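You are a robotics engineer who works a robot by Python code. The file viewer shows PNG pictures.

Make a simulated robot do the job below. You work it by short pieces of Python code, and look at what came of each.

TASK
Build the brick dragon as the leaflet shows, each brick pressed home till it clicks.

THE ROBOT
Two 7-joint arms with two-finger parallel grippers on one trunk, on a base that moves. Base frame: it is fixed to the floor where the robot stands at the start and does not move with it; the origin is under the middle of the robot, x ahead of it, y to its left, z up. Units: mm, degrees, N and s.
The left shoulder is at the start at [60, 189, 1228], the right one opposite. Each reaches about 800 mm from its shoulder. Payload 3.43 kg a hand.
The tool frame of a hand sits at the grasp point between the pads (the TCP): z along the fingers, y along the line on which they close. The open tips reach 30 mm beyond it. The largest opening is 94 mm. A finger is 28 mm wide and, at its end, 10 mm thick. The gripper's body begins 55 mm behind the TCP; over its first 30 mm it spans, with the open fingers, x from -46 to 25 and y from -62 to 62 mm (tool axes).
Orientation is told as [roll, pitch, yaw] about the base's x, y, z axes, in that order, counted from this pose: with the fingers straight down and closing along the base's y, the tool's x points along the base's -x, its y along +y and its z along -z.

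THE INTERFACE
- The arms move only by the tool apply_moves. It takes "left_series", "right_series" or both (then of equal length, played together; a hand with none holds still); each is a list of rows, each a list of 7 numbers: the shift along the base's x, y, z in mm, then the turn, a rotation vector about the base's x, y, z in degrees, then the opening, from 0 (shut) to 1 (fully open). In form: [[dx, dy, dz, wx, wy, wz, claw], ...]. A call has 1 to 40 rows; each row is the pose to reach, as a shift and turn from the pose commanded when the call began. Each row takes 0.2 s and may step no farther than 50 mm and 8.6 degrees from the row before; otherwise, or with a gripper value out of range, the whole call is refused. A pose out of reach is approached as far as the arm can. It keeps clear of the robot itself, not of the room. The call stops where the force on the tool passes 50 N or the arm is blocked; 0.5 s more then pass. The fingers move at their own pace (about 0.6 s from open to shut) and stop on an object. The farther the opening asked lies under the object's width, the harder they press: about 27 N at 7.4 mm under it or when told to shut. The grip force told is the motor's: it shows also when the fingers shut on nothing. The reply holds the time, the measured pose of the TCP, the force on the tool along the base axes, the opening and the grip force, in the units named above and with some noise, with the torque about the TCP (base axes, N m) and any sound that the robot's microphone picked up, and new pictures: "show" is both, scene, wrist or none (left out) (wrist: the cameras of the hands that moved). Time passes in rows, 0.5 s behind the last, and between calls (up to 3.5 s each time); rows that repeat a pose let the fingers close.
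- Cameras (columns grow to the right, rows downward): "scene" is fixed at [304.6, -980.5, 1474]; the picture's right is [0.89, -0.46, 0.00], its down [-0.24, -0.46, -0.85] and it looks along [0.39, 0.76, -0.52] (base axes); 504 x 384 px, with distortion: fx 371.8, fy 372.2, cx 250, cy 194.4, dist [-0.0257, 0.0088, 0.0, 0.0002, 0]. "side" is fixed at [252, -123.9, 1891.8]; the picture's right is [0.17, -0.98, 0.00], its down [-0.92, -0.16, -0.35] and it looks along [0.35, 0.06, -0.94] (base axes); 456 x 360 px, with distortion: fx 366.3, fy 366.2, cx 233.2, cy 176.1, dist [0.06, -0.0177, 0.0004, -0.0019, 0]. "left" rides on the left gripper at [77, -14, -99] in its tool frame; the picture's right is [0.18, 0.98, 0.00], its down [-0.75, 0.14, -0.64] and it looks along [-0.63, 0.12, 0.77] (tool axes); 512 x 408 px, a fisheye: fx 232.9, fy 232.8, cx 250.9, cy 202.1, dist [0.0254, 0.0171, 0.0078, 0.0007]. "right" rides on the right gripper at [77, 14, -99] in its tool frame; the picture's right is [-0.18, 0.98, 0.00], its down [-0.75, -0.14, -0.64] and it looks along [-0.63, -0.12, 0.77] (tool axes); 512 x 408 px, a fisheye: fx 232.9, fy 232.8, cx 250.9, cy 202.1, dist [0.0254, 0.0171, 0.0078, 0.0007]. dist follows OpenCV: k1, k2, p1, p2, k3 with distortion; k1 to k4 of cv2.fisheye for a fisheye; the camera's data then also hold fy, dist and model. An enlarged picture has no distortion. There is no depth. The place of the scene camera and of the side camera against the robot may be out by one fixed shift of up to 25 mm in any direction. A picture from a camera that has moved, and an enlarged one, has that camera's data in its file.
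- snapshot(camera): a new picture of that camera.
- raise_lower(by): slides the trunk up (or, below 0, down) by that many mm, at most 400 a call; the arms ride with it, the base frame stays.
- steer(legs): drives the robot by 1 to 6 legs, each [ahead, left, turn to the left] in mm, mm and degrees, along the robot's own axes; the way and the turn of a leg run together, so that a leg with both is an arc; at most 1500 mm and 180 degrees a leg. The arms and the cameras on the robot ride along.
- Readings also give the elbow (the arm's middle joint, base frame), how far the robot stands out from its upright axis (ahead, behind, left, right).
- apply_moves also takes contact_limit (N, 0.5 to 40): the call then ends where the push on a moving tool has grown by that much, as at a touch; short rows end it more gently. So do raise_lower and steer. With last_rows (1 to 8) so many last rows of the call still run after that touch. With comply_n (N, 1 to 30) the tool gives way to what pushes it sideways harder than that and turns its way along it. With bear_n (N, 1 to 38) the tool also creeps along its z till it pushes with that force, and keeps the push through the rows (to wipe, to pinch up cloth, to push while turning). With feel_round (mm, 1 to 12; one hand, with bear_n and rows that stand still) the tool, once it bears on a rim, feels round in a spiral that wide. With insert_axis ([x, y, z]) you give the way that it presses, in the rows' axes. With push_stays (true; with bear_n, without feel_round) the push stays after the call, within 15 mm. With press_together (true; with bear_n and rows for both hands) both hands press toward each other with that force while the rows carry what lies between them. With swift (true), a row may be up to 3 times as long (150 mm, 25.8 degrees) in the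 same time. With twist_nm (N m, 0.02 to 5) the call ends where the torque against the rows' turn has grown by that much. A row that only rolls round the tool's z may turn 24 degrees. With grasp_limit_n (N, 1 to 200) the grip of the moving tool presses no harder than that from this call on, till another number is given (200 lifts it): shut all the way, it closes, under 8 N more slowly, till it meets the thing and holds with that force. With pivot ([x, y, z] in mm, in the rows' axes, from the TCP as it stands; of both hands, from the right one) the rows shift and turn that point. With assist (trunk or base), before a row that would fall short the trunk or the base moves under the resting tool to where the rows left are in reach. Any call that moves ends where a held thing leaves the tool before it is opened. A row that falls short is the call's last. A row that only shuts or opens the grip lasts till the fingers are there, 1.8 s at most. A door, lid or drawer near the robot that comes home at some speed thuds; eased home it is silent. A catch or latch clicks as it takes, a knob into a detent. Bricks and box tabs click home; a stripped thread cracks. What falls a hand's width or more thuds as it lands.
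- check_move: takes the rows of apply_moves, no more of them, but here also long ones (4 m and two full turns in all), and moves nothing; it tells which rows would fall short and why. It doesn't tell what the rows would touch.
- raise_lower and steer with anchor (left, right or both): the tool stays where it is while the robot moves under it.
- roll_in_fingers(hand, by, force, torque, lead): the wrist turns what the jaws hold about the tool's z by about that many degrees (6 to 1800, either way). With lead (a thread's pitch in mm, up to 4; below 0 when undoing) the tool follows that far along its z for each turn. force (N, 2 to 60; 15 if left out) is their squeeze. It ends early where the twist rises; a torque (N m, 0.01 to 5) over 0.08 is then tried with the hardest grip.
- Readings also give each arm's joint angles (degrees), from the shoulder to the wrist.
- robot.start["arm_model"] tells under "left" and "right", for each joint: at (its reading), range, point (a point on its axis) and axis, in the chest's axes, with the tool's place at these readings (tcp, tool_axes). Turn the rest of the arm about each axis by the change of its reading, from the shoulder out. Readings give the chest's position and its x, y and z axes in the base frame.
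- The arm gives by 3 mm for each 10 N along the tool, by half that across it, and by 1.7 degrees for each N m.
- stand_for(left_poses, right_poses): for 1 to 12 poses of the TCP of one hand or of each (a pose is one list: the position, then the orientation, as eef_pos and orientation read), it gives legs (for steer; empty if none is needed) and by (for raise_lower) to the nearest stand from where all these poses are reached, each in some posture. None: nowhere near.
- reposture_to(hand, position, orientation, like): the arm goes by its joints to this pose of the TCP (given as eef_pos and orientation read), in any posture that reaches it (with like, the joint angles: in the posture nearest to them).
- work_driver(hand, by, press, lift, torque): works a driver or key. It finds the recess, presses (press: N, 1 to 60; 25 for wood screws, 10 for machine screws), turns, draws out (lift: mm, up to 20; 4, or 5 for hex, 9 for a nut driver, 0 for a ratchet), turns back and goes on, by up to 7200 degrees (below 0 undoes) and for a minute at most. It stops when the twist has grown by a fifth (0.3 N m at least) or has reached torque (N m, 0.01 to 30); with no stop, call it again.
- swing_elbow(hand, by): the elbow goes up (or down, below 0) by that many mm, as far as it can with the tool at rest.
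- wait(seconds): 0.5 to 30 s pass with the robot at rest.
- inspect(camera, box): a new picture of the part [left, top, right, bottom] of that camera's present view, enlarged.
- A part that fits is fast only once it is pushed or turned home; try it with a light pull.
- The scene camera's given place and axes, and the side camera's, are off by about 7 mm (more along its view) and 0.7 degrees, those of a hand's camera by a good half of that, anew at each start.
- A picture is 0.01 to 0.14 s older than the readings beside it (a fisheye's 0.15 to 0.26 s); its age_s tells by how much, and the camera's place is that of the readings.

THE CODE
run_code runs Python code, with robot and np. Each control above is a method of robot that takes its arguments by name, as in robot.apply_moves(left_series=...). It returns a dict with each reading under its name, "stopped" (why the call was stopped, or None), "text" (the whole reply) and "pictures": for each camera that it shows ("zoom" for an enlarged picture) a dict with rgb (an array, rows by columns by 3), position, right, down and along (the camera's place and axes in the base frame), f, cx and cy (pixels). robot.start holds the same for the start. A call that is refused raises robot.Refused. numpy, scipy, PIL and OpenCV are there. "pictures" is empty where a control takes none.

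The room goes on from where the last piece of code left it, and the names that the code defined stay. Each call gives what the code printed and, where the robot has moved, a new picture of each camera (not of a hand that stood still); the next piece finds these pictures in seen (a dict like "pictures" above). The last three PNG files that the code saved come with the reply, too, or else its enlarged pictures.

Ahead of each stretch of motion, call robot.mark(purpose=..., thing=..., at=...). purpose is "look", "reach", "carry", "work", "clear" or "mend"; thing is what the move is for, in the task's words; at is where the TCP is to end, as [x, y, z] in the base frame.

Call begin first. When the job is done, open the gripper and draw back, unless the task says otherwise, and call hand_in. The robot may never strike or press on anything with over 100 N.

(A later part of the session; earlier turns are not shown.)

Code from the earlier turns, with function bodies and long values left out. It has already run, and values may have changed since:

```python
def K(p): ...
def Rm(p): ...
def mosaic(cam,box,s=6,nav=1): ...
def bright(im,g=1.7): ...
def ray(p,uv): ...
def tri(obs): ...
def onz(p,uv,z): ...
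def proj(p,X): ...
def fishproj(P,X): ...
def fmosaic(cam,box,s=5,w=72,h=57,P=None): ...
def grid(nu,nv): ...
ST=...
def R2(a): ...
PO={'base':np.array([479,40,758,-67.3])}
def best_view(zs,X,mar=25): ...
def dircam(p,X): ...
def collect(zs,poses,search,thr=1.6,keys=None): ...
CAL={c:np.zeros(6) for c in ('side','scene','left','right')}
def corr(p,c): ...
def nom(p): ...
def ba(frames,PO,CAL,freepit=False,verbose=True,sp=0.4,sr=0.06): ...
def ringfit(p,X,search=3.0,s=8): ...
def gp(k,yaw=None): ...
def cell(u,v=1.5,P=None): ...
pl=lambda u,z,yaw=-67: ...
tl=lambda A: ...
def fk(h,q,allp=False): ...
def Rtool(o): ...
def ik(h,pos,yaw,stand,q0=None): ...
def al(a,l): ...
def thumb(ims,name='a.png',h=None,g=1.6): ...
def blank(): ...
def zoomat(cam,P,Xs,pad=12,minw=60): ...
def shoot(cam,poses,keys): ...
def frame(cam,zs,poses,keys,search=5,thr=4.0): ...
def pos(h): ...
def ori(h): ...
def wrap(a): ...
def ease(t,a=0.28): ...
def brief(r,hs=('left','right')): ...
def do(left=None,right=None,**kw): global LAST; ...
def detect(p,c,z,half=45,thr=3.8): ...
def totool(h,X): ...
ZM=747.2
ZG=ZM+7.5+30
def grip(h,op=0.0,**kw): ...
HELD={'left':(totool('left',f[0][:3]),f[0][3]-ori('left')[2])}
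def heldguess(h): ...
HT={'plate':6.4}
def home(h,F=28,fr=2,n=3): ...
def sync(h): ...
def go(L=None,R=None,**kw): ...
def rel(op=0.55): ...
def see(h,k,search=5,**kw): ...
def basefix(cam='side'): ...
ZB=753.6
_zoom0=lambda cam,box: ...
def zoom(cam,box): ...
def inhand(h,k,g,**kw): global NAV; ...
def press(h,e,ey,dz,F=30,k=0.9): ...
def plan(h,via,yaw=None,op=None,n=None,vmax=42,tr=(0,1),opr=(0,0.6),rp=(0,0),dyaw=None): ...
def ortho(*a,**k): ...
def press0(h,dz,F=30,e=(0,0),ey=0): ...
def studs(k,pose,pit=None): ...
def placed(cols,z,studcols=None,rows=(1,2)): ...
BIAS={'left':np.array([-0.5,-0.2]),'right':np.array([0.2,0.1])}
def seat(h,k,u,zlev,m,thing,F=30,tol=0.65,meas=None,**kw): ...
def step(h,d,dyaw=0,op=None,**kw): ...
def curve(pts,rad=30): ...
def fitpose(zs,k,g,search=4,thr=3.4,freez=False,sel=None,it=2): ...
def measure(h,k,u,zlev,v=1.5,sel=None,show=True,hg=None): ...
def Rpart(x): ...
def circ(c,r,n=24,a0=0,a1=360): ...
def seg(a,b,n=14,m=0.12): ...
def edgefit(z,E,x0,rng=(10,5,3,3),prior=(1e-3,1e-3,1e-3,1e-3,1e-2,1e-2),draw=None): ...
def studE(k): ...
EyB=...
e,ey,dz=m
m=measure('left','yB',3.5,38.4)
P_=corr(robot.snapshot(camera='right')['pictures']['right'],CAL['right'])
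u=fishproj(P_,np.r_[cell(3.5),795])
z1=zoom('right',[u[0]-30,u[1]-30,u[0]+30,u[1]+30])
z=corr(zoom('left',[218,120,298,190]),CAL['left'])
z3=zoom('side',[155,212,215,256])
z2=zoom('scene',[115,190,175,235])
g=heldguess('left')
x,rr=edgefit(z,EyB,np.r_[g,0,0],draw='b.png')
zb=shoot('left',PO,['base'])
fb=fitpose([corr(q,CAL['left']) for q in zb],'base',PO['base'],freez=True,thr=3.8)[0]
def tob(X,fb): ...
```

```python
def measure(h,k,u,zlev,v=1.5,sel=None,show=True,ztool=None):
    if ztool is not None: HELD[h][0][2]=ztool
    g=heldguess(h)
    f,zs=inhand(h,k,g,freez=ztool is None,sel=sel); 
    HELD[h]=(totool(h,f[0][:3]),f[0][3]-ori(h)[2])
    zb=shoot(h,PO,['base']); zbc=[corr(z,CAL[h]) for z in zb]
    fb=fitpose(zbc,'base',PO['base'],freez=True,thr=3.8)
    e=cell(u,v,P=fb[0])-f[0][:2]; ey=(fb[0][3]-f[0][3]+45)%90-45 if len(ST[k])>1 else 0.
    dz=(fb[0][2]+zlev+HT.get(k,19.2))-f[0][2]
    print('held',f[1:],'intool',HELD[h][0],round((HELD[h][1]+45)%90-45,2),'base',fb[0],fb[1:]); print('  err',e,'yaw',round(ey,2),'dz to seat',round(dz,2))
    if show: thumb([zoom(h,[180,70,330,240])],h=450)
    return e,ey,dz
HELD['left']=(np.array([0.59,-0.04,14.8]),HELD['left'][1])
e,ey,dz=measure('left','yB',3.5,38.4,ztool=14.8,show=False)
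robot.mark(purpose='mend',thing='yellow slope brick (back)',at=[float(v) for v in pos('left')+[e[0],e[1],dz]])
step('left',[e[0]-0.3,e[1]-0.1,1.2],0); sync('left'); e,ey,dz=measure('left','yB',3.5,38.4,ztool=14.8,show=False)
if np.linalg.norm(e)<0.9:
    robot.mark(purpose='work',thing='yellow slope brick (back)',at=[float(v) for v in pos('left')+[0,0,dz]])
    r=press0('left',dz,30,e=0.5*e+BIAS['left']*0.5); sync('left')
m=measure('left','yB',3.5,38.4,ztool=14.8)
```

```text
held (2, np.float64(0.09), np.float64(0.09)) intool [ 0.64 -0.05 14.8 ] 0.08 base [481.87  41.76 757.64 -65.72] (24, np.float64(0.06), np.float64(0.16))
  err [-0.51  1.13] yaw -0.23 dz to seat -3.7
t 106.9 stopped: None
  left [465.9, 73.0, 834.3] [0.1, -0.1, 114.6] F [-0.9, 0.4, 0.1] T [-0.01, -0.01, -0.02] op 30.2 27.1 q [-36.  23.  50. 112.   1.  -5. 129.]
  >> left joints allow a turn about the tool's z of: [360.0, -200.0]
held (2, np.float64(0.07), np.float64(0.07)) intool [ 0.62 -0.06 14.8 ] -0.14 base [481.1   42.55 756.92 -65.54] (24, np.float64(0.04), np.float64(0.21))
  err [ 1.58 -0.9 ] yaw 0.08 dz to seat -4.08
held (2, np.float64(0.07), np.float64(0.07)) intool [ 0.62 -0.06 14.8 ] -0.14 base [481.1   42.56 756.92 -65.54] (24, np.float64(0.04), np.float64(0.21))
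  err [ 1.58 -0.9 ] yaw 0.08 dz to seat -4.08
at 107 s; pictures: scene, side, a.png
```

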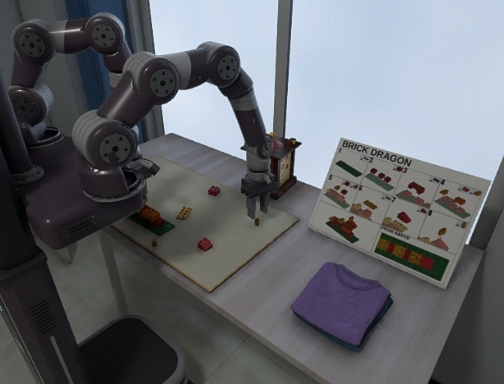

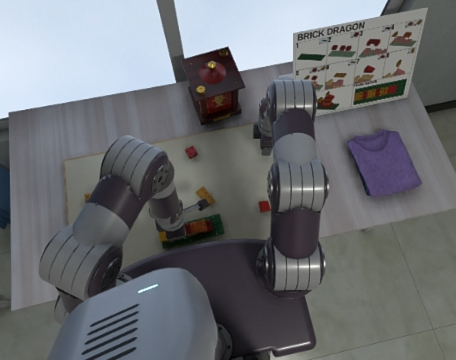

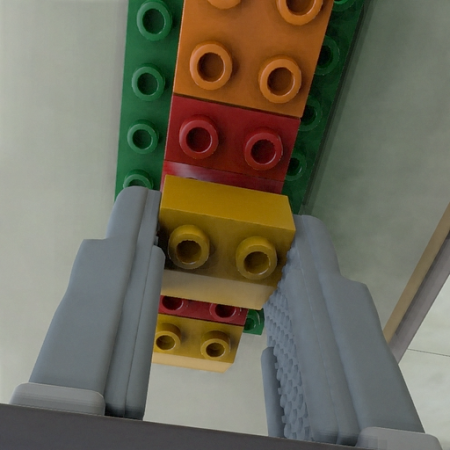

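```python
e,ey,dz=m
step('left',[e[0]*0.8,e[1]*0.9,0],0); sync('left'); e,ey,dz=measure('left','yB',3.5,38.4,ztool=14.8,show=False)
if np.linalg.norm(e)<0.9:
    robot.mark(purpose='work',thing='yellow slope brick (back)',at=[float(v) for v in pos('left')+[0,0,dz]])
    r=press0('left',dz,30,e=0.5*e+BIAS['left']*0.7); sync('left')
    m=measure('left','yB',3.5,38.4,ztool=14.8)
else: m=(e,ey,dz); blank()
```

```text
t 107.8 stopped: None
  left [467.2, 73.2, 833.0] [0.1, -0.1, 114.6] F [-0.3, 0.3, -0.3] T [0.01, 0.01, -0.01] op 30.2 26.4 q [-36.  23.  50. 112.   1.  -5. 129.]
  >> left joints allow a turn about the tool's z of: [360.0, -200.0]
held (2, np.float64(0.08), np.float64(0.08)) intool [ 0.61 -0.07 14.8 ] -0.2 base [481.05  40.6  756.99 -65.57] (24, np.float64(0.06), np.float64(0.24))
  err [-0.38 -0.21] yaw 0.14 dz to seat -3.66
t 110.1 stopped: stopped in row 9 (left hand): the force on the tool changed by as much as was asked; the commanded pose now lies on the row's line, as far along as the tool got
  left [467.8, 70.5, 828.8] [0.0, 0.0, 114.6] F [1.1, 0.7, 2.4] T [-0.04, -0.04, 0.01] op 30.2 27.2 q [-37.  24.  50. 111.   0.  -6. 129.]
  >> left joints allow a turn about the tool's z of: [360.0, -200.0]
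  >> heard: click
  >> stopped in row 9 (left hand): the force on the tool changed by as much as was asked; the commanded pose now lies on the row's line, as far along as the tool got
held (2, np.float64(0.07), np.float64(0.07)) intool [ 0.61 -0.06 14.8 ] -0.1 base [480.95  41.46 757.1  -65.66] (24, np.float64(0.04), np.float64(0.17))
  err [ 0.09 -0.04] yaw 0.1 dz to seat 0.31
at 110 s; pictures: scene, left, side, a.png
```

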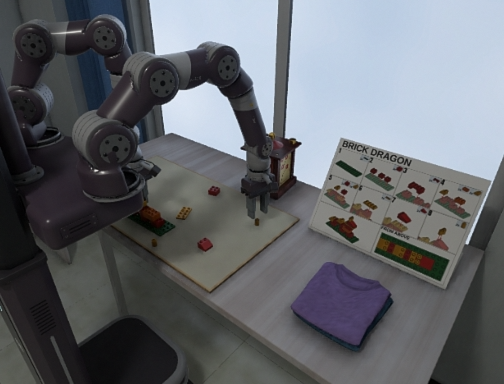

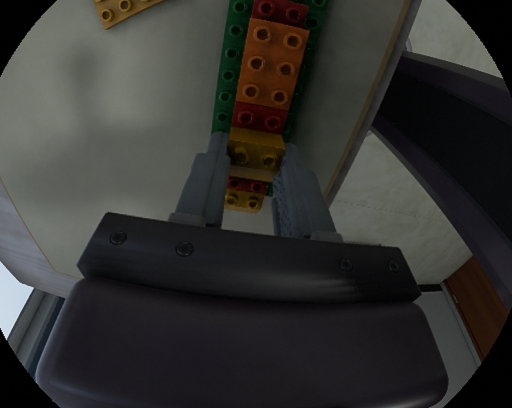

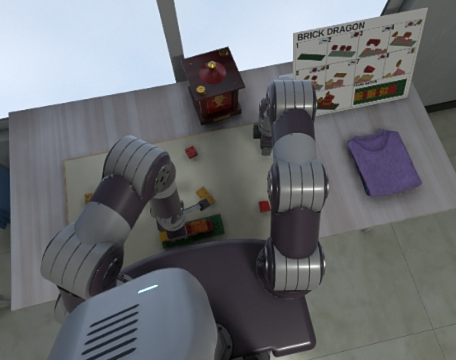

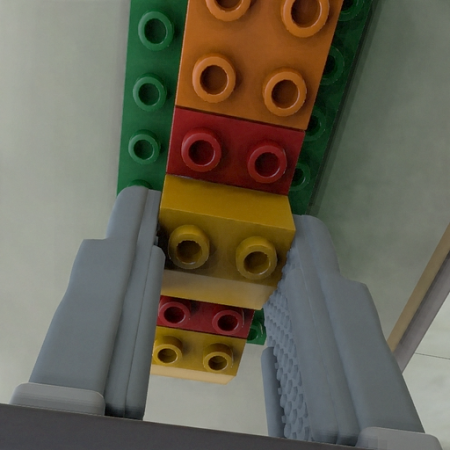

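```python
placed([3,4],57.6,[4])
for cam in('side','scene'):
    zs=shoot(cam,PO,['rB']); print(fitpose([corr(z,CAL[cam]) for z in zs],'rB',PO['rB']),PO['rB'])
a=PO['rB']; p=pos('left')
robot.mark(purpose='reach',thing='red 2x2 brick (neck)',at=[float(a[0]),float(a[1]),ZG])
go(dict(pre=rel(),via=[[p[0],p[1],875],[a[0],a[1],850],[a[0],a[1],ZG-0.5]],yaw=a[3]+180,tr=(0.2,0.8),post=[0.55]))
f,zs=see('left','rB'); f=fitpose([corr(z,CAL['left']) for z in zs],'rB',f[0],freez=True); print(totool('left',f[0][:3]),f[0][3]-ori('left')[2])
basefix(); thumb(zs,h=200)
```

```text
(array([737.2 , 100.5 , 769.97, -50.63]), 4, np.float64(0.01), np.float64(0.02)) [737.1  100.56 769.97 -50.72]
(array([737.08, 100.6 , 769.97, -50.2 ]), 4, np.float64(0.13), np.float64(0.22)) [737.1  100.56 769.97 -50.72]
t 113.8 stopped: None
  left [737.5, 100.3, 782.7] [0.0, -0.2, 129.4] F [0.0, -0.2, -0.1] T [-0.02, 0.02, -0.03] op 51.5 0.1 q [-25.  68.  19.  56.  -0.  36. 133.]
  >> left joints allow a turn about the tool's z of: [300.0, -40.0]
rB (array([739.49, 100.06, 769.97, -50.75]), 4, np.float64(0.09), np.float64(0.11)) was [737.1  100.56 769.97 -50.72]
[-0.17 -1.88 13.92] -179.99741897166362
base side (array([479.68,  40.77, 757.18, -65.31]), 23, np.float64(0.06), np.float64(0.18))
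at 114 s; pictures: scene, left, side, a.png
```

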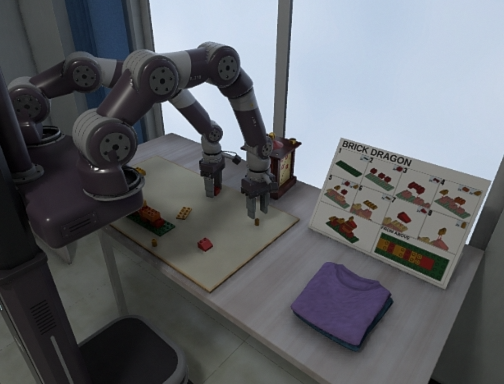

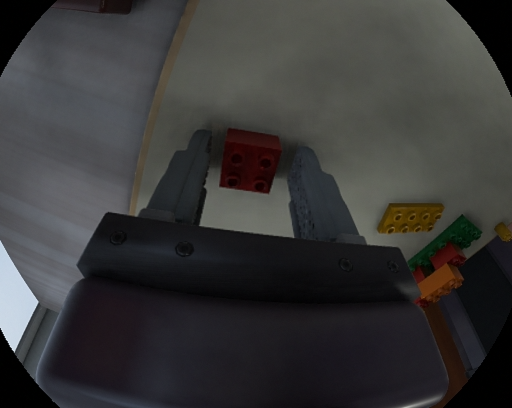

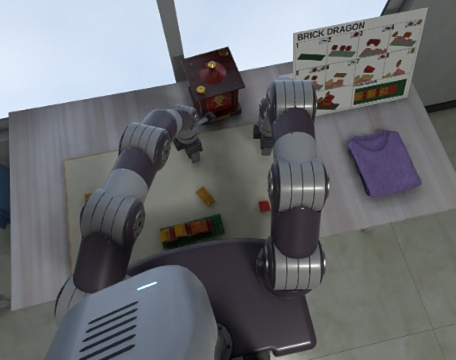

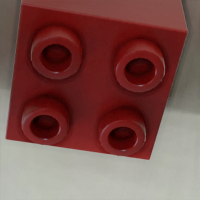

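```python
grip('left'); sync('left')
HELD['left']=(np.array([-0.2,0,14.0]),180.)
c=cell(7.5); p=pos('left'); zs_=ZB+38.4+22.8+HELD['left'][0][2]
robot.mark(purpose='carry',thing='red 2x2 brick (neck)',at=[float(c[0]),float(c[1]),float(zs_)])
go(dict(via=[[p[0],p[1],850],[c[0],c[1],866],[c[0],c[1],zs_+8]],yaw=PO['base'][3]+180,tr=(0.1,0.8),post=[0.0]))
sync('left'); m=measure('left','rB',7.5,38.4)
```

```text
t 114.4 stopped: None
  left [736.4, 100.8, 783.4] [-0.3, 0.3, 129.3] F [0.2, -0.5, -0.1] T [-0.02, 0.01, -0.03] op 31.2 26.9 q [-25.  68.  19.  57.   0.  36. 133.]
  >> left joints allow a turn about the tool's z of: [300.0, -40.0]
t 117.3 stopped: None
  left [492.7, 11.1, 836.9] [-0.3, -0.5, 115.3] F [0.3, 0.7, -0.3] T [0.03, 0.02, 0.0] op 31.2 27.0 q [-47.  26.  47. 104.  -8.   3. 148.]
  >> left joints allow a turn about the tool's z of: [360.0, -30.0]
held (4, np.float64(0.06), np.float64(0.06)) intool [ 0.66 -0.04 13.89] 0.08 base [481.08  40.04 756.49 -65.2 ] (18, np.float64(0.03), np.float64(0.1))
  err [0.55 0.61] yaw -0.44 dz to seat -8.94
at 117 s; pictures: scene, left, side, a.png
```

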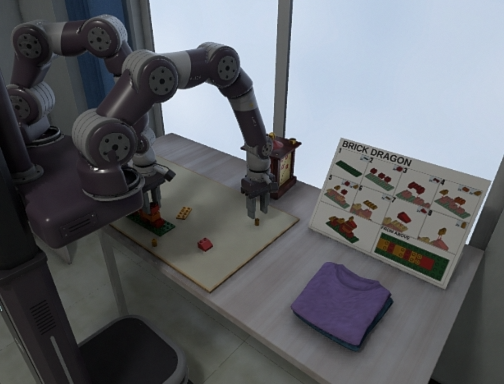

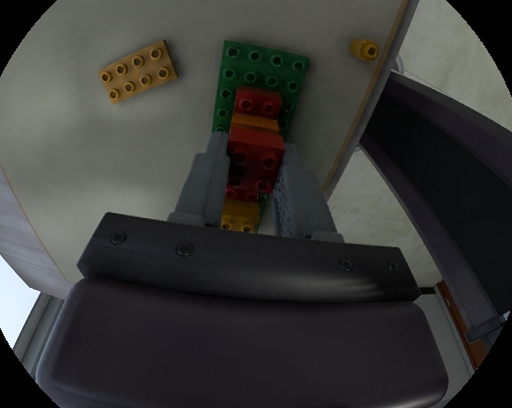

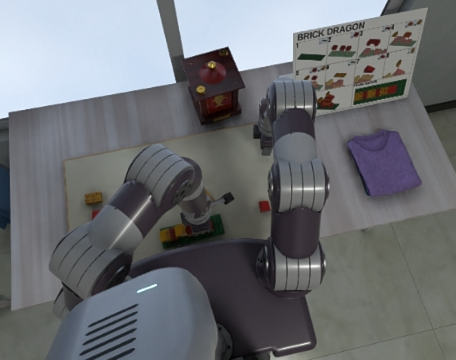

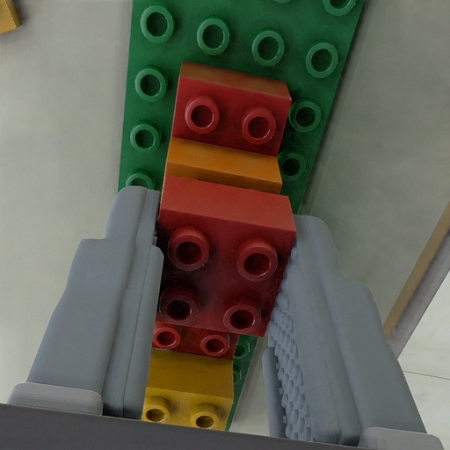

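```python
def seat(h,k,u,zlev,m,thing,F=30,tol=0.85,meas=None,**kw):
    meas=meas or (lambda: measure(h,k,u,zlev,show=False,**kw))
    e,ey,dz=m
    step(h,[*(e+BIAS[h]),dz+4.6],ey); sync(h); e,ey,dz=m=meas()
    for i in range(2):
        if np.linalg.norm(e+0.7*BIAS[h])<tol and abs(ey)<0.8: break
        if np.linalg.norm(e)>3: return m
        step(h,[*(0.7*e+0.3*BIAS[h]),0],0.7*ey); sync(h); e,ey,dz=m=meas()
    if np.linalg.norm(e)>1.2: return m
    robot.mark(purpose='work',thing=thing,at=[float(v) for v in pos(h)+[0,0,dz]])
    r=press0(h,dz,F,e=0.5*e+0.7*BIAS[h]); sync(h); return meas()
m=seat('left','rB',7.5,38.4,m,'red 2x2 brick (neck)'); thumb([zoom('left',[180,70,330,240])],h=400)
```

```text
t 118.4 stopped: None
  left [494.0, 11.4, 831.6] [-0.1, -0.4, 114.9] F [0.0, -0.5, -0.1] T [-0.01, 0.03, -0.01] op 31.2 26.9 q [-47.  26.  48. 103.  -8.   3. 148.]
  >> left joints allow a turn about the tool's z of: [360.0, -190.0]
held (4, np.float64(0.05), np.float64(0.05)) intool [ 0.67 -0.04 13.89] 0.01 base [480.5   41.2  758.51 -65.28] (16, np.float64(0.04), np.float64(0.07))
  err [-0.31  1.14] yaw 0.1 dz to seat -3.91
t 119.3 stopped: None
  left [492.0, 12.5, 832.8] [-0.1, -0.4, 114.8] F [-0.4, 0.5, 0.3] T [0.02, 0.03, 0.01] op 31.2 27.1 q [-47.  26.  48. 103.  -8.   3. 148.]
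  >> left joints allow a turn about the tool's z of: [360.0, -190.0]
held (4, np.float64(0.05), np.float64(0.05)) intool [ 0.67 -0.04 13.87] 0.02 base [481.21  40.86 757.01 -65.42] (16, np.float64(0.05), np.float64(0.22))
  err [0.92 0.14] yaw 0.05 dz to seat -3.93
t 121.6 stopped: stopped in row 9 (left hand): the force on the tool changed by as much as was asked; the commanded pose now lies on the row's line, as far along as the tool got
  left [492.0, 11.3, 829.3] [-0.1, -0.4, 114.9] F [1.0, 0.6, 2.7] T [-0.05, 0.0, 0.01] op 31.2 27.2 q [-47.  26.  49. 102.  -8.   3. 148.]
  >> left joints allow a turn about the tool's z of: [360.0, -190.0]
  >> heard: click
  >> stopped in row 9 (left hand): the force on the tool changed by as much as was asked; the commanded pose now lies on the row's line, as far along as the tool got
held (4, np.float64(0.05), np.float64(0.05)) intool [ 0.69 -0.06 13.85] 0.04 base [479.64  41.78 757.15 -65.26] (16, np.float64(0.03), np.float64(0.11))
  err [0.05 0.01] yaw 0.05 dz to seat 0.25
at 122 s; pictures: scene, left, side, a.png
```

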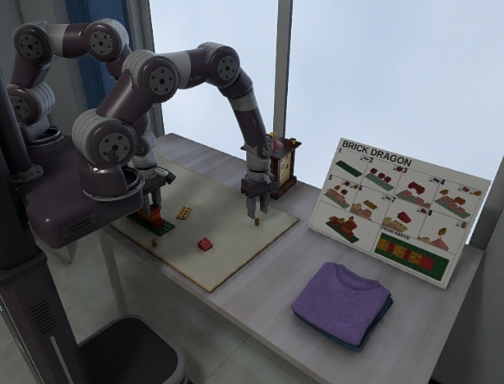

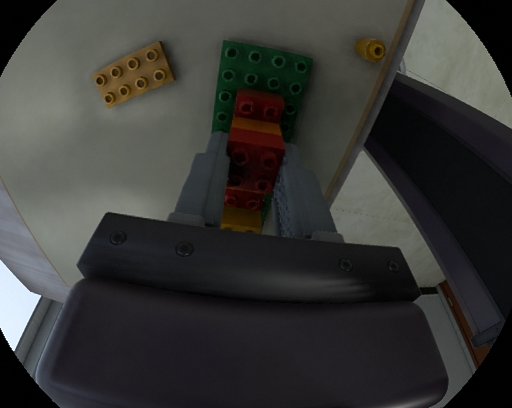

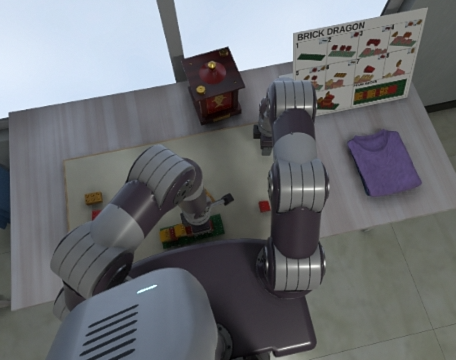

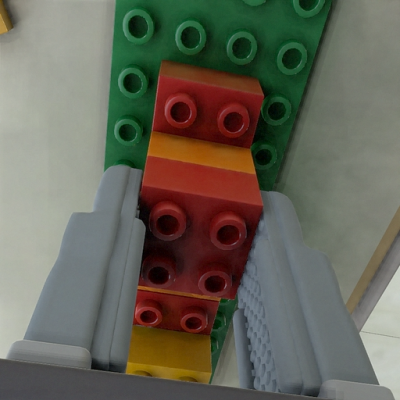

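```python
placed([7,8],57.6)
for cam in('scene',):
    zs=shoot(cam,PO,['plate']); print(fitpose([corr(z,CAL[cam]) for z in zs],'plate',PO['plate']),PO['plate'])
a=PO['plate']; p=pos('left')
robot.mark(purpose='reach',thing='yellow 2x4 plate',at=[float(a[0]),float(a[1]),778.2])
go(dict(pre=rel(),via=[[p[0],p[1],872],[a[0],a[1],862],[a[0],a[1],783]],yaw=a[3]+180,tr=(0.2,0.9),post=[0.55]))
f,zs=see('left','plate'); f=fitpose([corr(z,CAL['left']) for z in zs],'plate',f[0],freez=True); tt=totool('left',f[0][:3]); print(f,tt,f[0][3]-ori('left')[2])
thumb(zs+[zoom('scene',[155,185,215,230])],h=400)
```

```text
(array([ 596.17,   24.26,  757.21, -130.59]), 8, np.float64(0.03), np.float64(0.09)) [ 596.24   24.25  757.21 -130.67]
t 125.5 stopped: None
  left [597.8, 24.9, 782.5] [-0.3, 0.1, 49.2] F [0.4, 0.9, 0.4] T [-0.01, -0.01, 0.01] op 52.3 0.0 q [-38.  47.  37.  83.   1.  12.  65.]
  >> left joints allow a turn about the tool's z of: [230.0, -100.0]
plate (array([ 596.86,   22.84,  757.21, -130.52]), 8, np.float64(0.12), np.float64(0.18)) was [ 596.24   24.25  757.21 -130.67]
(array([ 597.12,   23.27,  756.37, -130.52]), 8, np.float64(0.01), np.float64(0.04)) [-0.22 -0.75 25.51] -179.71208933675902
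at 126 s; pictures: scene, left, side, a.png
```

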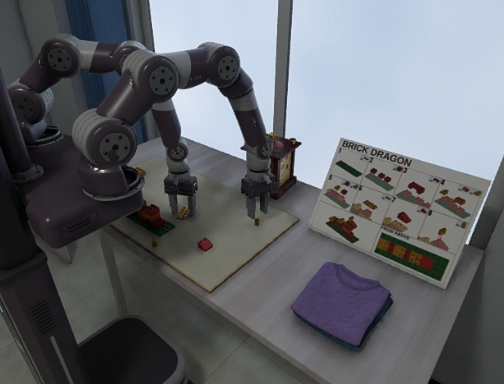

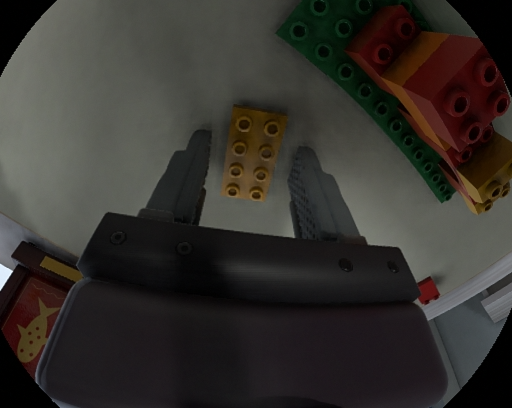

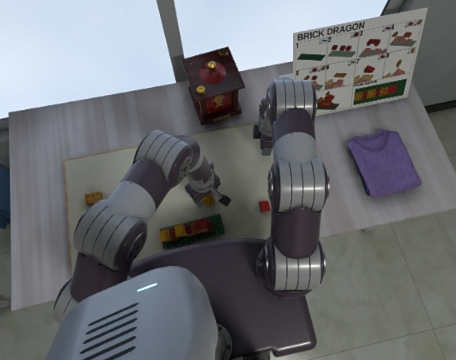

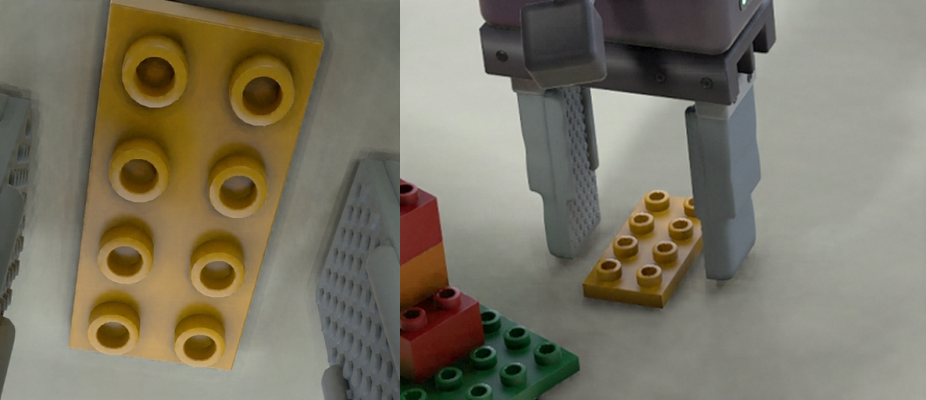

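```python
d=Rtool(ori('left'))@np.array([tt[0],tt[1],0])
do([[float(d[0]),float(d[1]),-3.0,0,0,0,0.5],[float(d[0]),float(d[1]),-4.6,0,0,0,0.45]],None,contact_limit=4)
grip('left'); sync('left')
f,zs=inhand('left','plate',f[0],freez=True); tt=totool('left',f[0][:3]); print(f,tt,f[0][3]-ori('left')[2])
HELD['left']=(tt,f[0][3]-ori('left')[2])
thumb(zs+[zoom('scene',[155,185,215,230])],h=400)
```

```text
t 126.5 stopped: None
  left [597.3, 23.7, 779.1] [-0.1, 0.1, 49.2] F [-0.9, -0.4, 1.6] T [0.05, 0.05, 0.01] op 42.4 0.2 q [-38.  48.  37.  82.   1.  13.  65.]
  >> left joints allow a turn about the tool's z of: [230.0, -100.0]
t 127.0 stopped: None
  left [597.3, 24.1, 779.0] [-0.1, 0.0, 49.3] F [-0.8, -0.6, 2.6] T [0.06, 0.02, 0.03] op 30.6 26.9 q [-38.  48.  37.  82.   0.  13.  66.]
  >> left joints allow a turn about the tool's z of: [230.0, -100.0]
(array([ 597.87,   21.75,  757.55, -130.69]), 8, np.float64(0.03), np.float64(0.08)) [ 0.08 -0.09 22.24] -179.795060578683
at 127 s; pictures: scene, left, side, a.png
```

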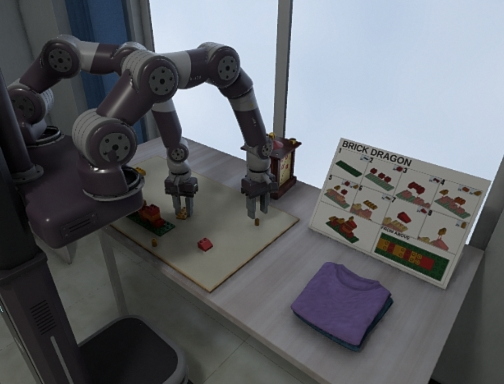

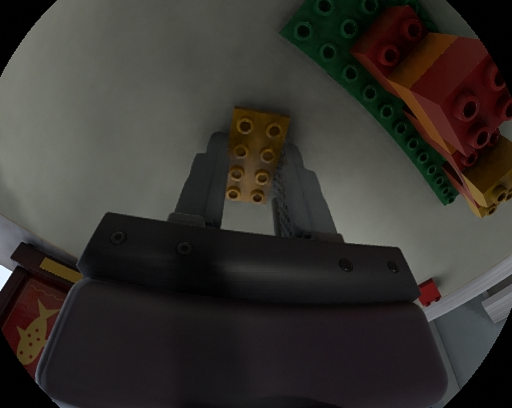

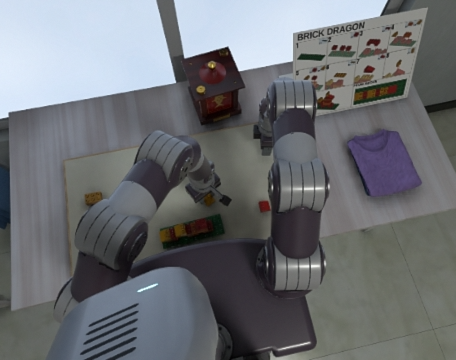

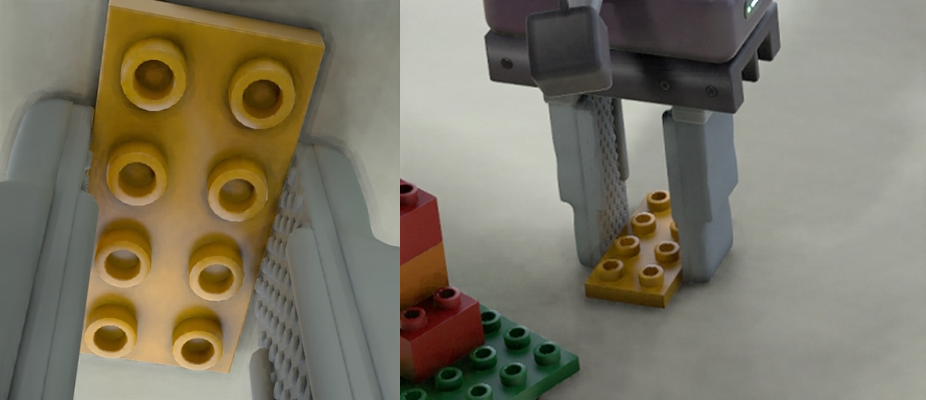

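```python
basefix('side')
c=cell(7.5); p=pos('left'); zs_=ZB+57.6+10+HELD['left'][0][2]
robot.mark(purpose='carry',thing='yellow 2x4 plate',at=[float(c[0]),float(c[1]),float(zs_)])
go(dict(via=[[p[0],p[1],875],[c[0],c[1],875],[c[0],c[1],zs_+8]],yaw=PO['base'][3]+180,tr=(0.1,0.9),post=[0.0]))
sync('left'); m=measure('left','plate',7.5,57.6)
```

```text
base side (array([479.75,  40.84, 757.18, -65.33]), 21, np.float64(0.08), np.float64(0.14))
t 130.3 stopped: None
  left [493.7, 12.4, 849.3] [-0.3, 0.3, 114.8] F [0.1, 0.6, -0.7] T [0.02, 0.03, -0.02] op 30.6 26.7 q [-47.  24.  45. 107.  -1.   3. 141.]
  >> left joints allow a turn about the tool's z of: [70.0, -190.0]
held (8, np.float64(0.05), np.float64(0.1)) intool [-0.06 -0.1  22.56] 0.09 base [480.06  40.47 755.13 -65.18] (18, np.float64(0.03), np.float64(0.19))
  err [ 0.69 -1.47] yaw -0.04 dz to seat -6.89
at 130 s; pictures: scene, left, side, a.png
```

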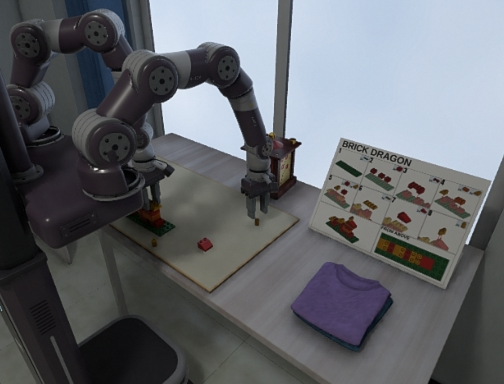

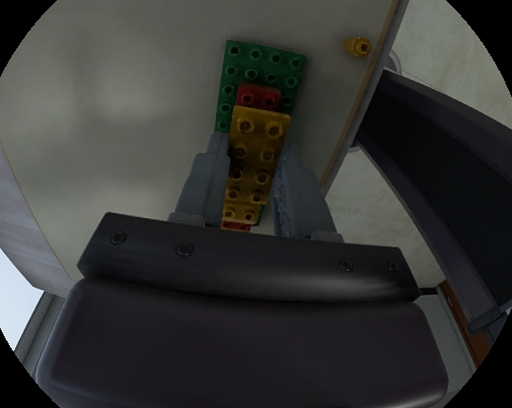

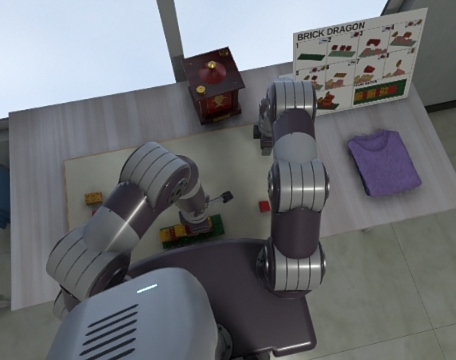

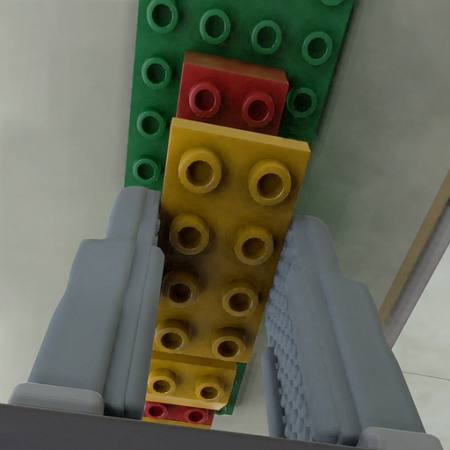

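```python
m=seat('left','plate',7.5,57.6,m,'yellow 2x4 plate'); thumb([zoom('left',[180,70,330,240]),zoom('scene',[125,180,185,230])],h=400)
```

```text
t 131.2 stopped: None
  left [493.2, 11.5, 846.3] [-0.3, 0.3, 114.7] F [-0.4, -0.4, 0.8] T [-0.02, 0.01, 0.0] op 30.6 26.7 q [-47.  24.  46. 107.  -1.   3. 141.]
  >> left joints allow a turn about the tool's z of: [70.0, -190.0]
held (8, np.float64(0.05), np.float64(0.09)) intool [-0.05 -0.1  22.55] 0.08 base [481.61  41.24 757.03 -65.31] (18, np.float64(0.04), np.float64(0.14))
  err [0.58 0.09] yaw 0.04 dz to seat -4.1
t 133.6 stopped: stopped in row 9 (left hand): the force on the tool changed by as much as was asked; the commanded pose now lies on the row's line, as far along as the tool got
  left [492.7, 11.6, 843.4] [-0.2, 0.2, 114.7] F [0.6, 0.2, 3.0] T [-0.01, 0.07, -0.04] op 30.6 26.8 q [-47.  25.  46. 106.  -2.   3. 142.]
  >> left joints allow a turn about the tool's z of: [80.0, -190.0]
  >> heard: click
  >> stopped in row 9 (left hand): the force on the tool changed by as much as was asked; the commanded pose now lies on the row's line, as far along as the tool got
held (8, np.float64(0.05), np.float64(0.1)) intool [-0.03 -0.12 22.46] 0.05 base [480.09  41.09 757.76 -65.29] (16, np.float64(0.04), np.float64(0.07))
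  err [ 0.09 -0.16] yaw 0.08 dz to seat 0.24
at 134 s; pictures: scene, left, side, a.png
```

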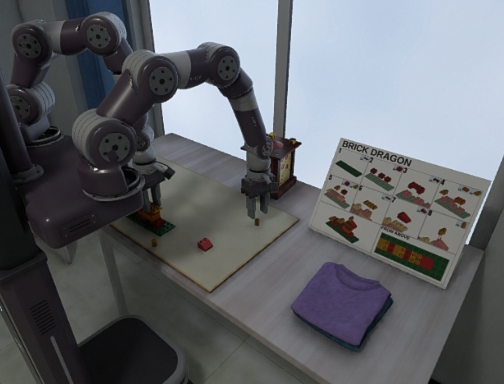

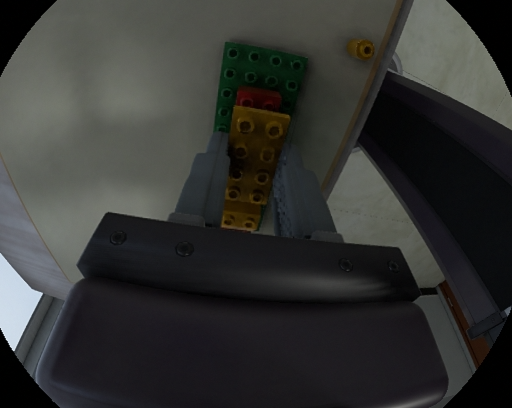

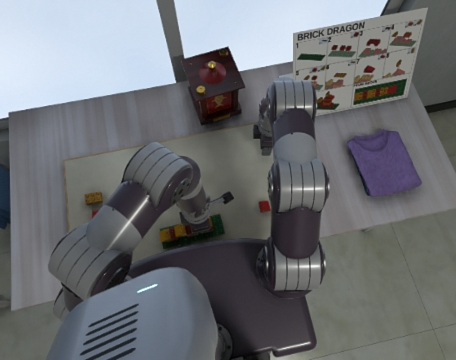

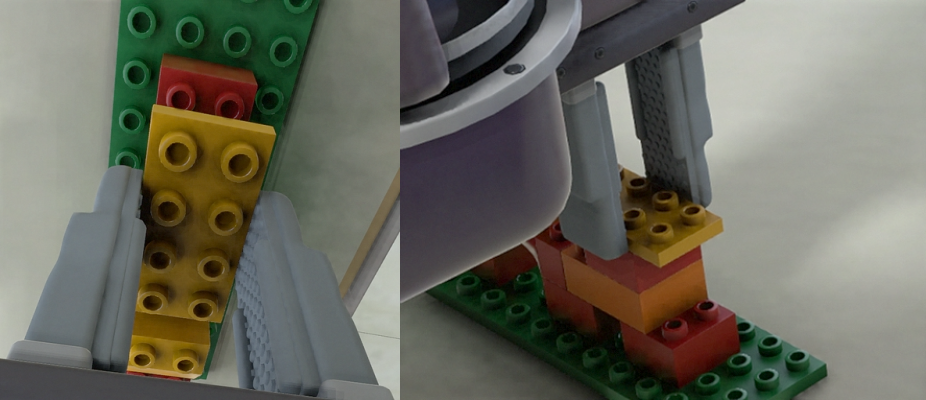

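```python
placed([6,7,8,9],64.0)
for cam in('side',):
    zs=shoot(cam,PO,['head','sp1']); print([fitpose([corr(z,CAL[cam]) for z in zs],k,PO[k]) for k in('head','sp1')],PO['head'],PO['sp1'])
a=PO['head'].copy(); a[:2]+=R2(a[3])@[-3,0]; p=pos('left'); zg=ZM+5+30
robot.mark(purpose='reach',thing='red 2x3 slope (head)',at=[float(a[0]),float(a[1]),zg])
go(dict(pre=rel(0.5),via=[[p[0],p[1],880],[a[0],a[1],865],[a[0],a[1],zg+22]],yaw=a[3]+180,op=0.48,tr=(0.2,0.8),post=[0.48]))
sync('left'); zs=shoot('left',PO,['head','sp1']); zc=[corr(z,CAL['left']) for z in zs]
fs=fitpose(zc,'sp1',PO['sp1'],freez=True); print(fs)
f=fitpose(zc,'head',np.r_[PO['head'][:2],fs[0][2] if fs and fs[1]>=4 else 770,PO['head'][3]]); print(f,totool('left',f[0][:3]),f[0][3]-ori('left')[2])
thumb([zoom('left',[150,60,350,240])],h=500)
```

```text
[(array([476.9 , 328.03, 769.97, -73.54]), 1, np.float64(0.0), np.float64(0.0)), (array([526.72, 366.38, 769.97, -67.01]), 6, np.float64(0.02), np.float64(0.05))] [476.81 327.96 769.97 -73.54] [526.72 366.45 769.97 -66.97]
t 138.1 stopped: None
  left [475.7, 331.3, 801.3] [-0.6, 0.3, 106.9] F [-0.3, -1.5, 0.7] T [0.0, 0.02, -0.02] op 45.8 0.1 q [ 19.  44.  31. 106. -28.  -1.  94.]
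  >> left joints allow a turn about the tool's z of: [360.0, -270.0]
(array([528.89, 365.87, 770.39, -66.93]), 5, np.float64(0.03), np.float64(0.1))
(array([478.83, 327.31, 770.39, -73.37]), 2, np.float64(0.03), np.float64(0.03)) [ 3.23 -0.81 32.46] -180.19256487467447
at 138 s; pictures: scene, left, side, a.png
```

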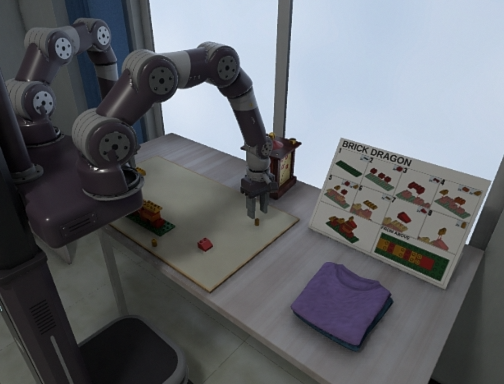

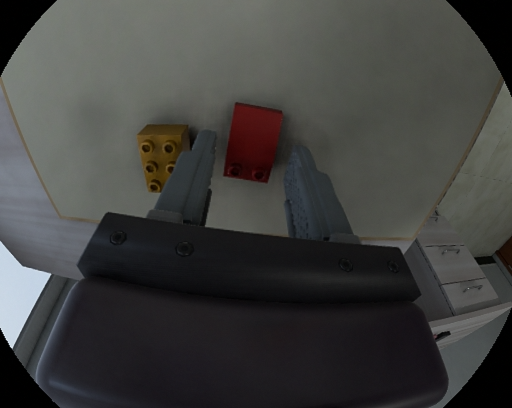

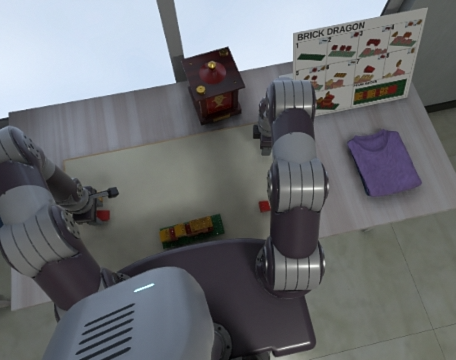

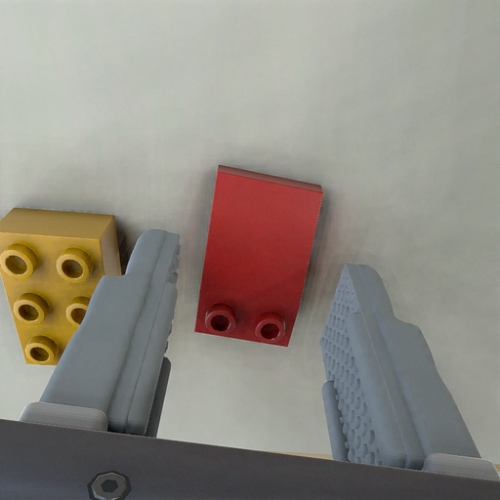

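```python
PO['head']=f[0]; a=f[0].copy(); a[:2]+=R2(a[3])@[-3.5,0]
go(dict(via=[[a[0],a[1],a[2]+13.5]],yaw=a[3]+180,n=4))
sync('left'); zs=shoot('left',PO,['head','sp1']); zc=[corr(z,CAL['left']) for z in zs]
fs=fitpose(zc,'sp1',PO['sp1'],freez=True); print(fs)
f=fitpose(zc,'head',np.r_[PO['head'][:2],fs[0][2] if fs and fs[1]>=4 else 770,PO['head'][3]]); tt=totool('left',f[0][:3]); print(f,tt,f[0][3]-ori('left')[2])
grip('left'); sync('left')
NAV=4; zs=shoot('left',PO,['head','sp1']); NAV=1; zc=[corr(z,CAL['left']) for z in zs]
fs=fitpose(zc,'sp1',PO['sp1'],freez=True); print(fs)
f=fitpose(zc,'head',np.r_[PO['head'][:2],fs[0][2] if fs and fs[1]>=4 else 770,PO['head'][3]],thr=2.7); tt=totool('left',f[0][:3]); print(f,tt,f[0][3]-ori('left')[2])
HELD['left']=(tt,f[0][3]-ori('left')[2])
w_=15.7;l_=23.7
Eh=studE('head')+seg([l_,-w_,-22.8],[l_,w_,-22.8],20)+seg([-l_,-w_,-3.6],[-l_,w_,-3.6],20)
NAV=6; z=corr(zoom('left',[205,108,305,205]),CAL['left']); NAV=1
x,rr=edgefit(z,Eh,np.r_[f[0],0,0],prior=(1e-3,1e-3,1e-3,1e-3,100,100),draw='a.png'); print(x,rr,totool('left',x[:3]))
```

```text
t 139.3 stopped: None
  left [477.2, 330.4, 782.5] [-0.2, -0.2, 107.0] F [0.0, 0.1, 0.3] T [0.0, -0.01, -0.01] op 45.8 0.1 q [ 18.  43.  38.  98. -27.   0.  94.]
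  >> left joints allow a turn about the tool's z of: [360.0, -270.0]
(array([528.47, 364.26, 769.38, -66.96]), 5, np.float64(0.04), np.float64(0.1))
(array([478.55, 325.74, 769.38, -73.52]), 2, np.float64(0.01), np.float64(0.01)) [ 3.62  0.35 14.15] -180.28703417669288
t 139.8 stopped: None
  left [477.4, 330.0, 782.3] [-0.1, -0.1, 106.5] F [-0.6, 0.0, -0.2] T [0.01, -0.03, -0.01] op 30.8 27.1 q [ 18.  43.  38.  98. -27.   0.  93.]
  >> left joints allow a turn about the tool's z of: [360.0, -270.0]
(array([527.57, 365.03, 770.84, -66.85]), 6, np.float64(0.02), np.float64(0.02))
(array([478.11, 326.64, 770.84, -73.65]), 2, np.float64(0.05), np.float64(0.05)) [ 3.31 -0.08 13.64] -180.03254674999351
[478.21 326.38 771.2  -73.58  -0.    -0.  ] 0.7009758333479369 [ 3.59 -0.1  13.28]
at 140 s; pictures: scene, left, side, a.png
```

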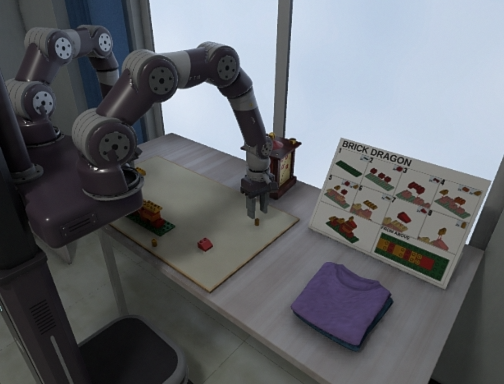

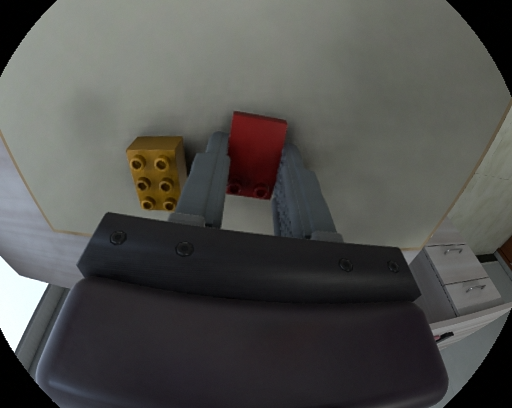

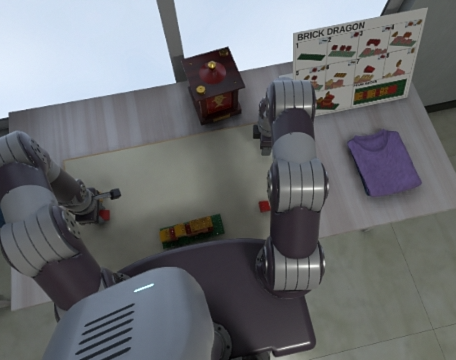

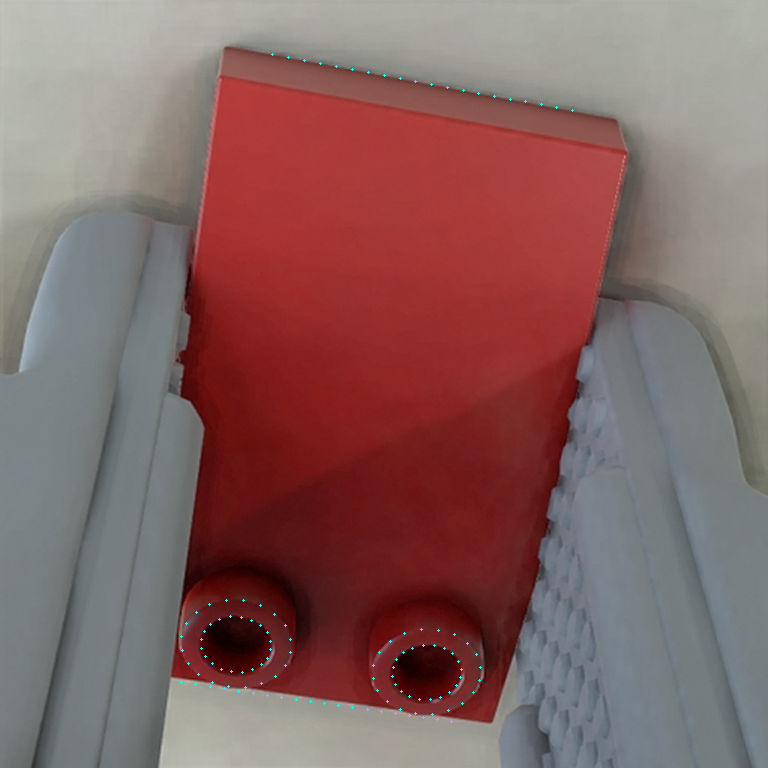

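```python
basefix('side'); ZT_=13.65
c=cell(8-3.3/16); p=pos('left'); zs_=ZB+64+22.8+ZT_
robot.mark(purpose='carry',thing='red 2x3 slope (head)',at=[float(c[0]),float(c[1]),float(zs_)])
go(dict(via=[[p[0],p[1],888],[c[0],c[1],888],[c[0],c[1],zs_+8]],yaw=PO['base'][3]+180,tr=(0.1,0.8),post=[0.0]))
sync('left'); m=measure('left','head',8,64.0,ztool=ZT_)
NAV=6; z=corr(zoom('left',[205,108,305,205]),CAL['left']); NAV=1
x,rr=edgefit(z,Eh,np.r_[heldguess('left'),0,0],prior=(1e-3,1e-3,1e-3,1e-3,100,100)); print(x,rr,totool('left',x[:3]))
```

```text
base side (array([479.94,  41.  , 757.18, -65.25]), 26, np.float64(0.1), np.float64(1.75))
t 144.8 stopped: None
  left [495.1, 9.3, 863.8] [-0.4, -0.2, 115.0] F [0.1, -0.1, -0.4] T [0.02, -0.04, 0.03] op 30.8 26.7 q [-48.  44.   8. 130.  12.  -2. 129.]
  >> left joints allow a turn about the tool's z of: [60.0, -190.0]
held (2, np.float64(0.01), np.float64(0.01)) intool [ 3.37 -0.15 13.65] 0.13 base [481.28  39.96 756.47 -65.29] (16, np.float64(0.04), np.float64(0.12))
  err [-0.18 -1.78] yaw -0.22 dz to seat -9.15
[498.33   5.08 849.22 -65.12  -0.     0.  ] 0.5393378963114611 [ 3.71 -0.14 13.24]
at 145 s; pictures: scene, left, side, a.png
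```

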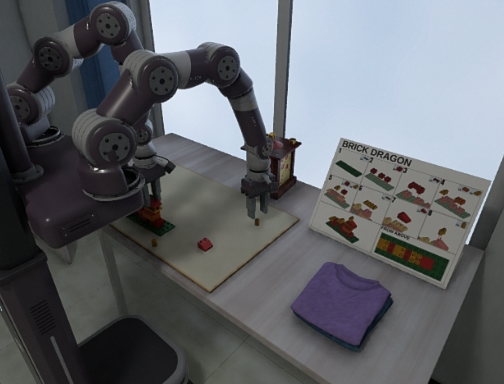

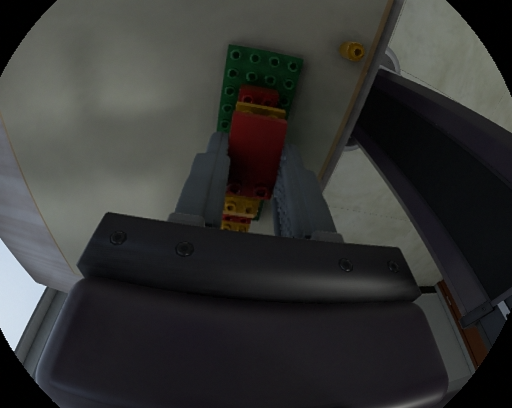

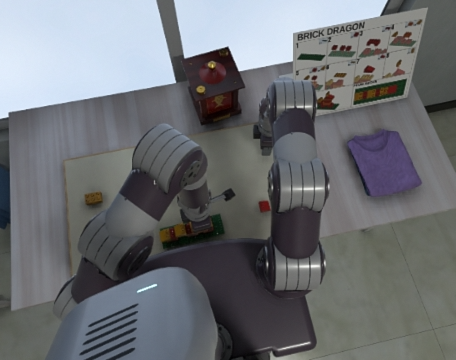

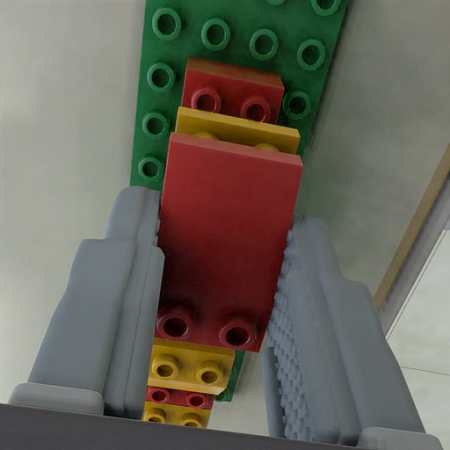

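```python
m=seat('left','head',8,64.0,m,'red 2x3 slope (head)',F=35,ztool=13.55); thumb([zoom('left',[180,70,330,240]),zoom('scene',[125,175,185,225])],h=400)
```

```text
t 145.7 stopped: None
  left [495.7, 7.9, 857.7] [-0.5, -0.2, 115.0] F [0.4, 0.1, 3.8] T [0.06, -0.05, -0.03] op 30.8 27.5 q [-48.  43.  11. 128.   9.  -3. 132.]
  >> left joints allow a turn about the tool's z of: [60.0, -190.0]
held (2, np.float64(0.03), np.float64(0.03)) intool [ 3.42 -0.2  13.55] 0.27 base [482.81  39.69 757.57 -65.23] (16, np.float64(0.03), np.float64(0.11))
  err [1.55 0.24] yaw -0.28 dz to seat -4.04
t 146.6 stopped: None
  left [495.9, 7.9, 857.7] [-0.3, -0.1, 114.5] F [-0.7, 1.1, 3.9] T [0.02, 0.0, 0.05] op 30.8 26.7 q [-48.  44.  10. 128.   9.  -2. 132.]
  >> left joints allow a turn about the tool's z of: [60.0, -190.0]
held (2, np.float64(0.02), np.float64(0.02)) intool [ 3.43 -0.17 13.55] 0.17 base [481.96  39.22 757.19 -65.22] (16, np.float64(0.03), np.float64(0.12))
  err [1.41 0.1 ] yaw 0.23 dz to seat -4.13
t 147.5 stopped: None
  left [497.0, 6.5, 858.1] [-0.3, -0.1, 114.5] F [0.3, -0.3, 0.4] T [-0.01, 0.01, 0.01] op 30.8 26.8 q [-48.  44.  10. 128.  10.  -2. 131.]
  >> left joints allow a turn about the tool's z of: [60.0, -190.0]
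held (2, np.float64(0.01), np.float64(0.01)) intool [ 3.43 -0.18 13.55] 0.2 base [482.01  40.53 757.23 -65.58] (16, np.float64(0.03), np.float64(0.1))
  err [-0.09 -0.06] yaw -0.09 dz to seat -3.68
t 150.1 stopped: stopped in row 10 (left hand): the force on the tool changed by as much as was asked; the commanded pose now lies on the row's line, as far along as the tool got
  left [497.6, 5.9, 850.2] [-0.3, -0.1, 114.4] F [0.0, 0.8, -0.9] T [-0.01, -0.01, 0.0] op 30.8 27.0 q [-48.  44.  12. 127.   8.  -3. 133.]
  >> left joints allow a turn about the tool's z of: [70.0, -190.0]
  >> heard: click
  >> stopped in row 10 (left hand): the force on the tool changed by as much as was asked; the commanded pose now lies on the row's line, as far along as the tool got
held (2, np.float64(0.09), np.float64(0.09)) intool [ 0.36  0.53 13.56] -1.11 base [481.87  38.63 757.41 -65.6 ] (13, np.float64(0.04), np.float64(0.08))
  err [ 1.71 -2.37] yaw 1.18 dz to seat 3.74
at 150 s; pictures: scene, left, side, a.png
```

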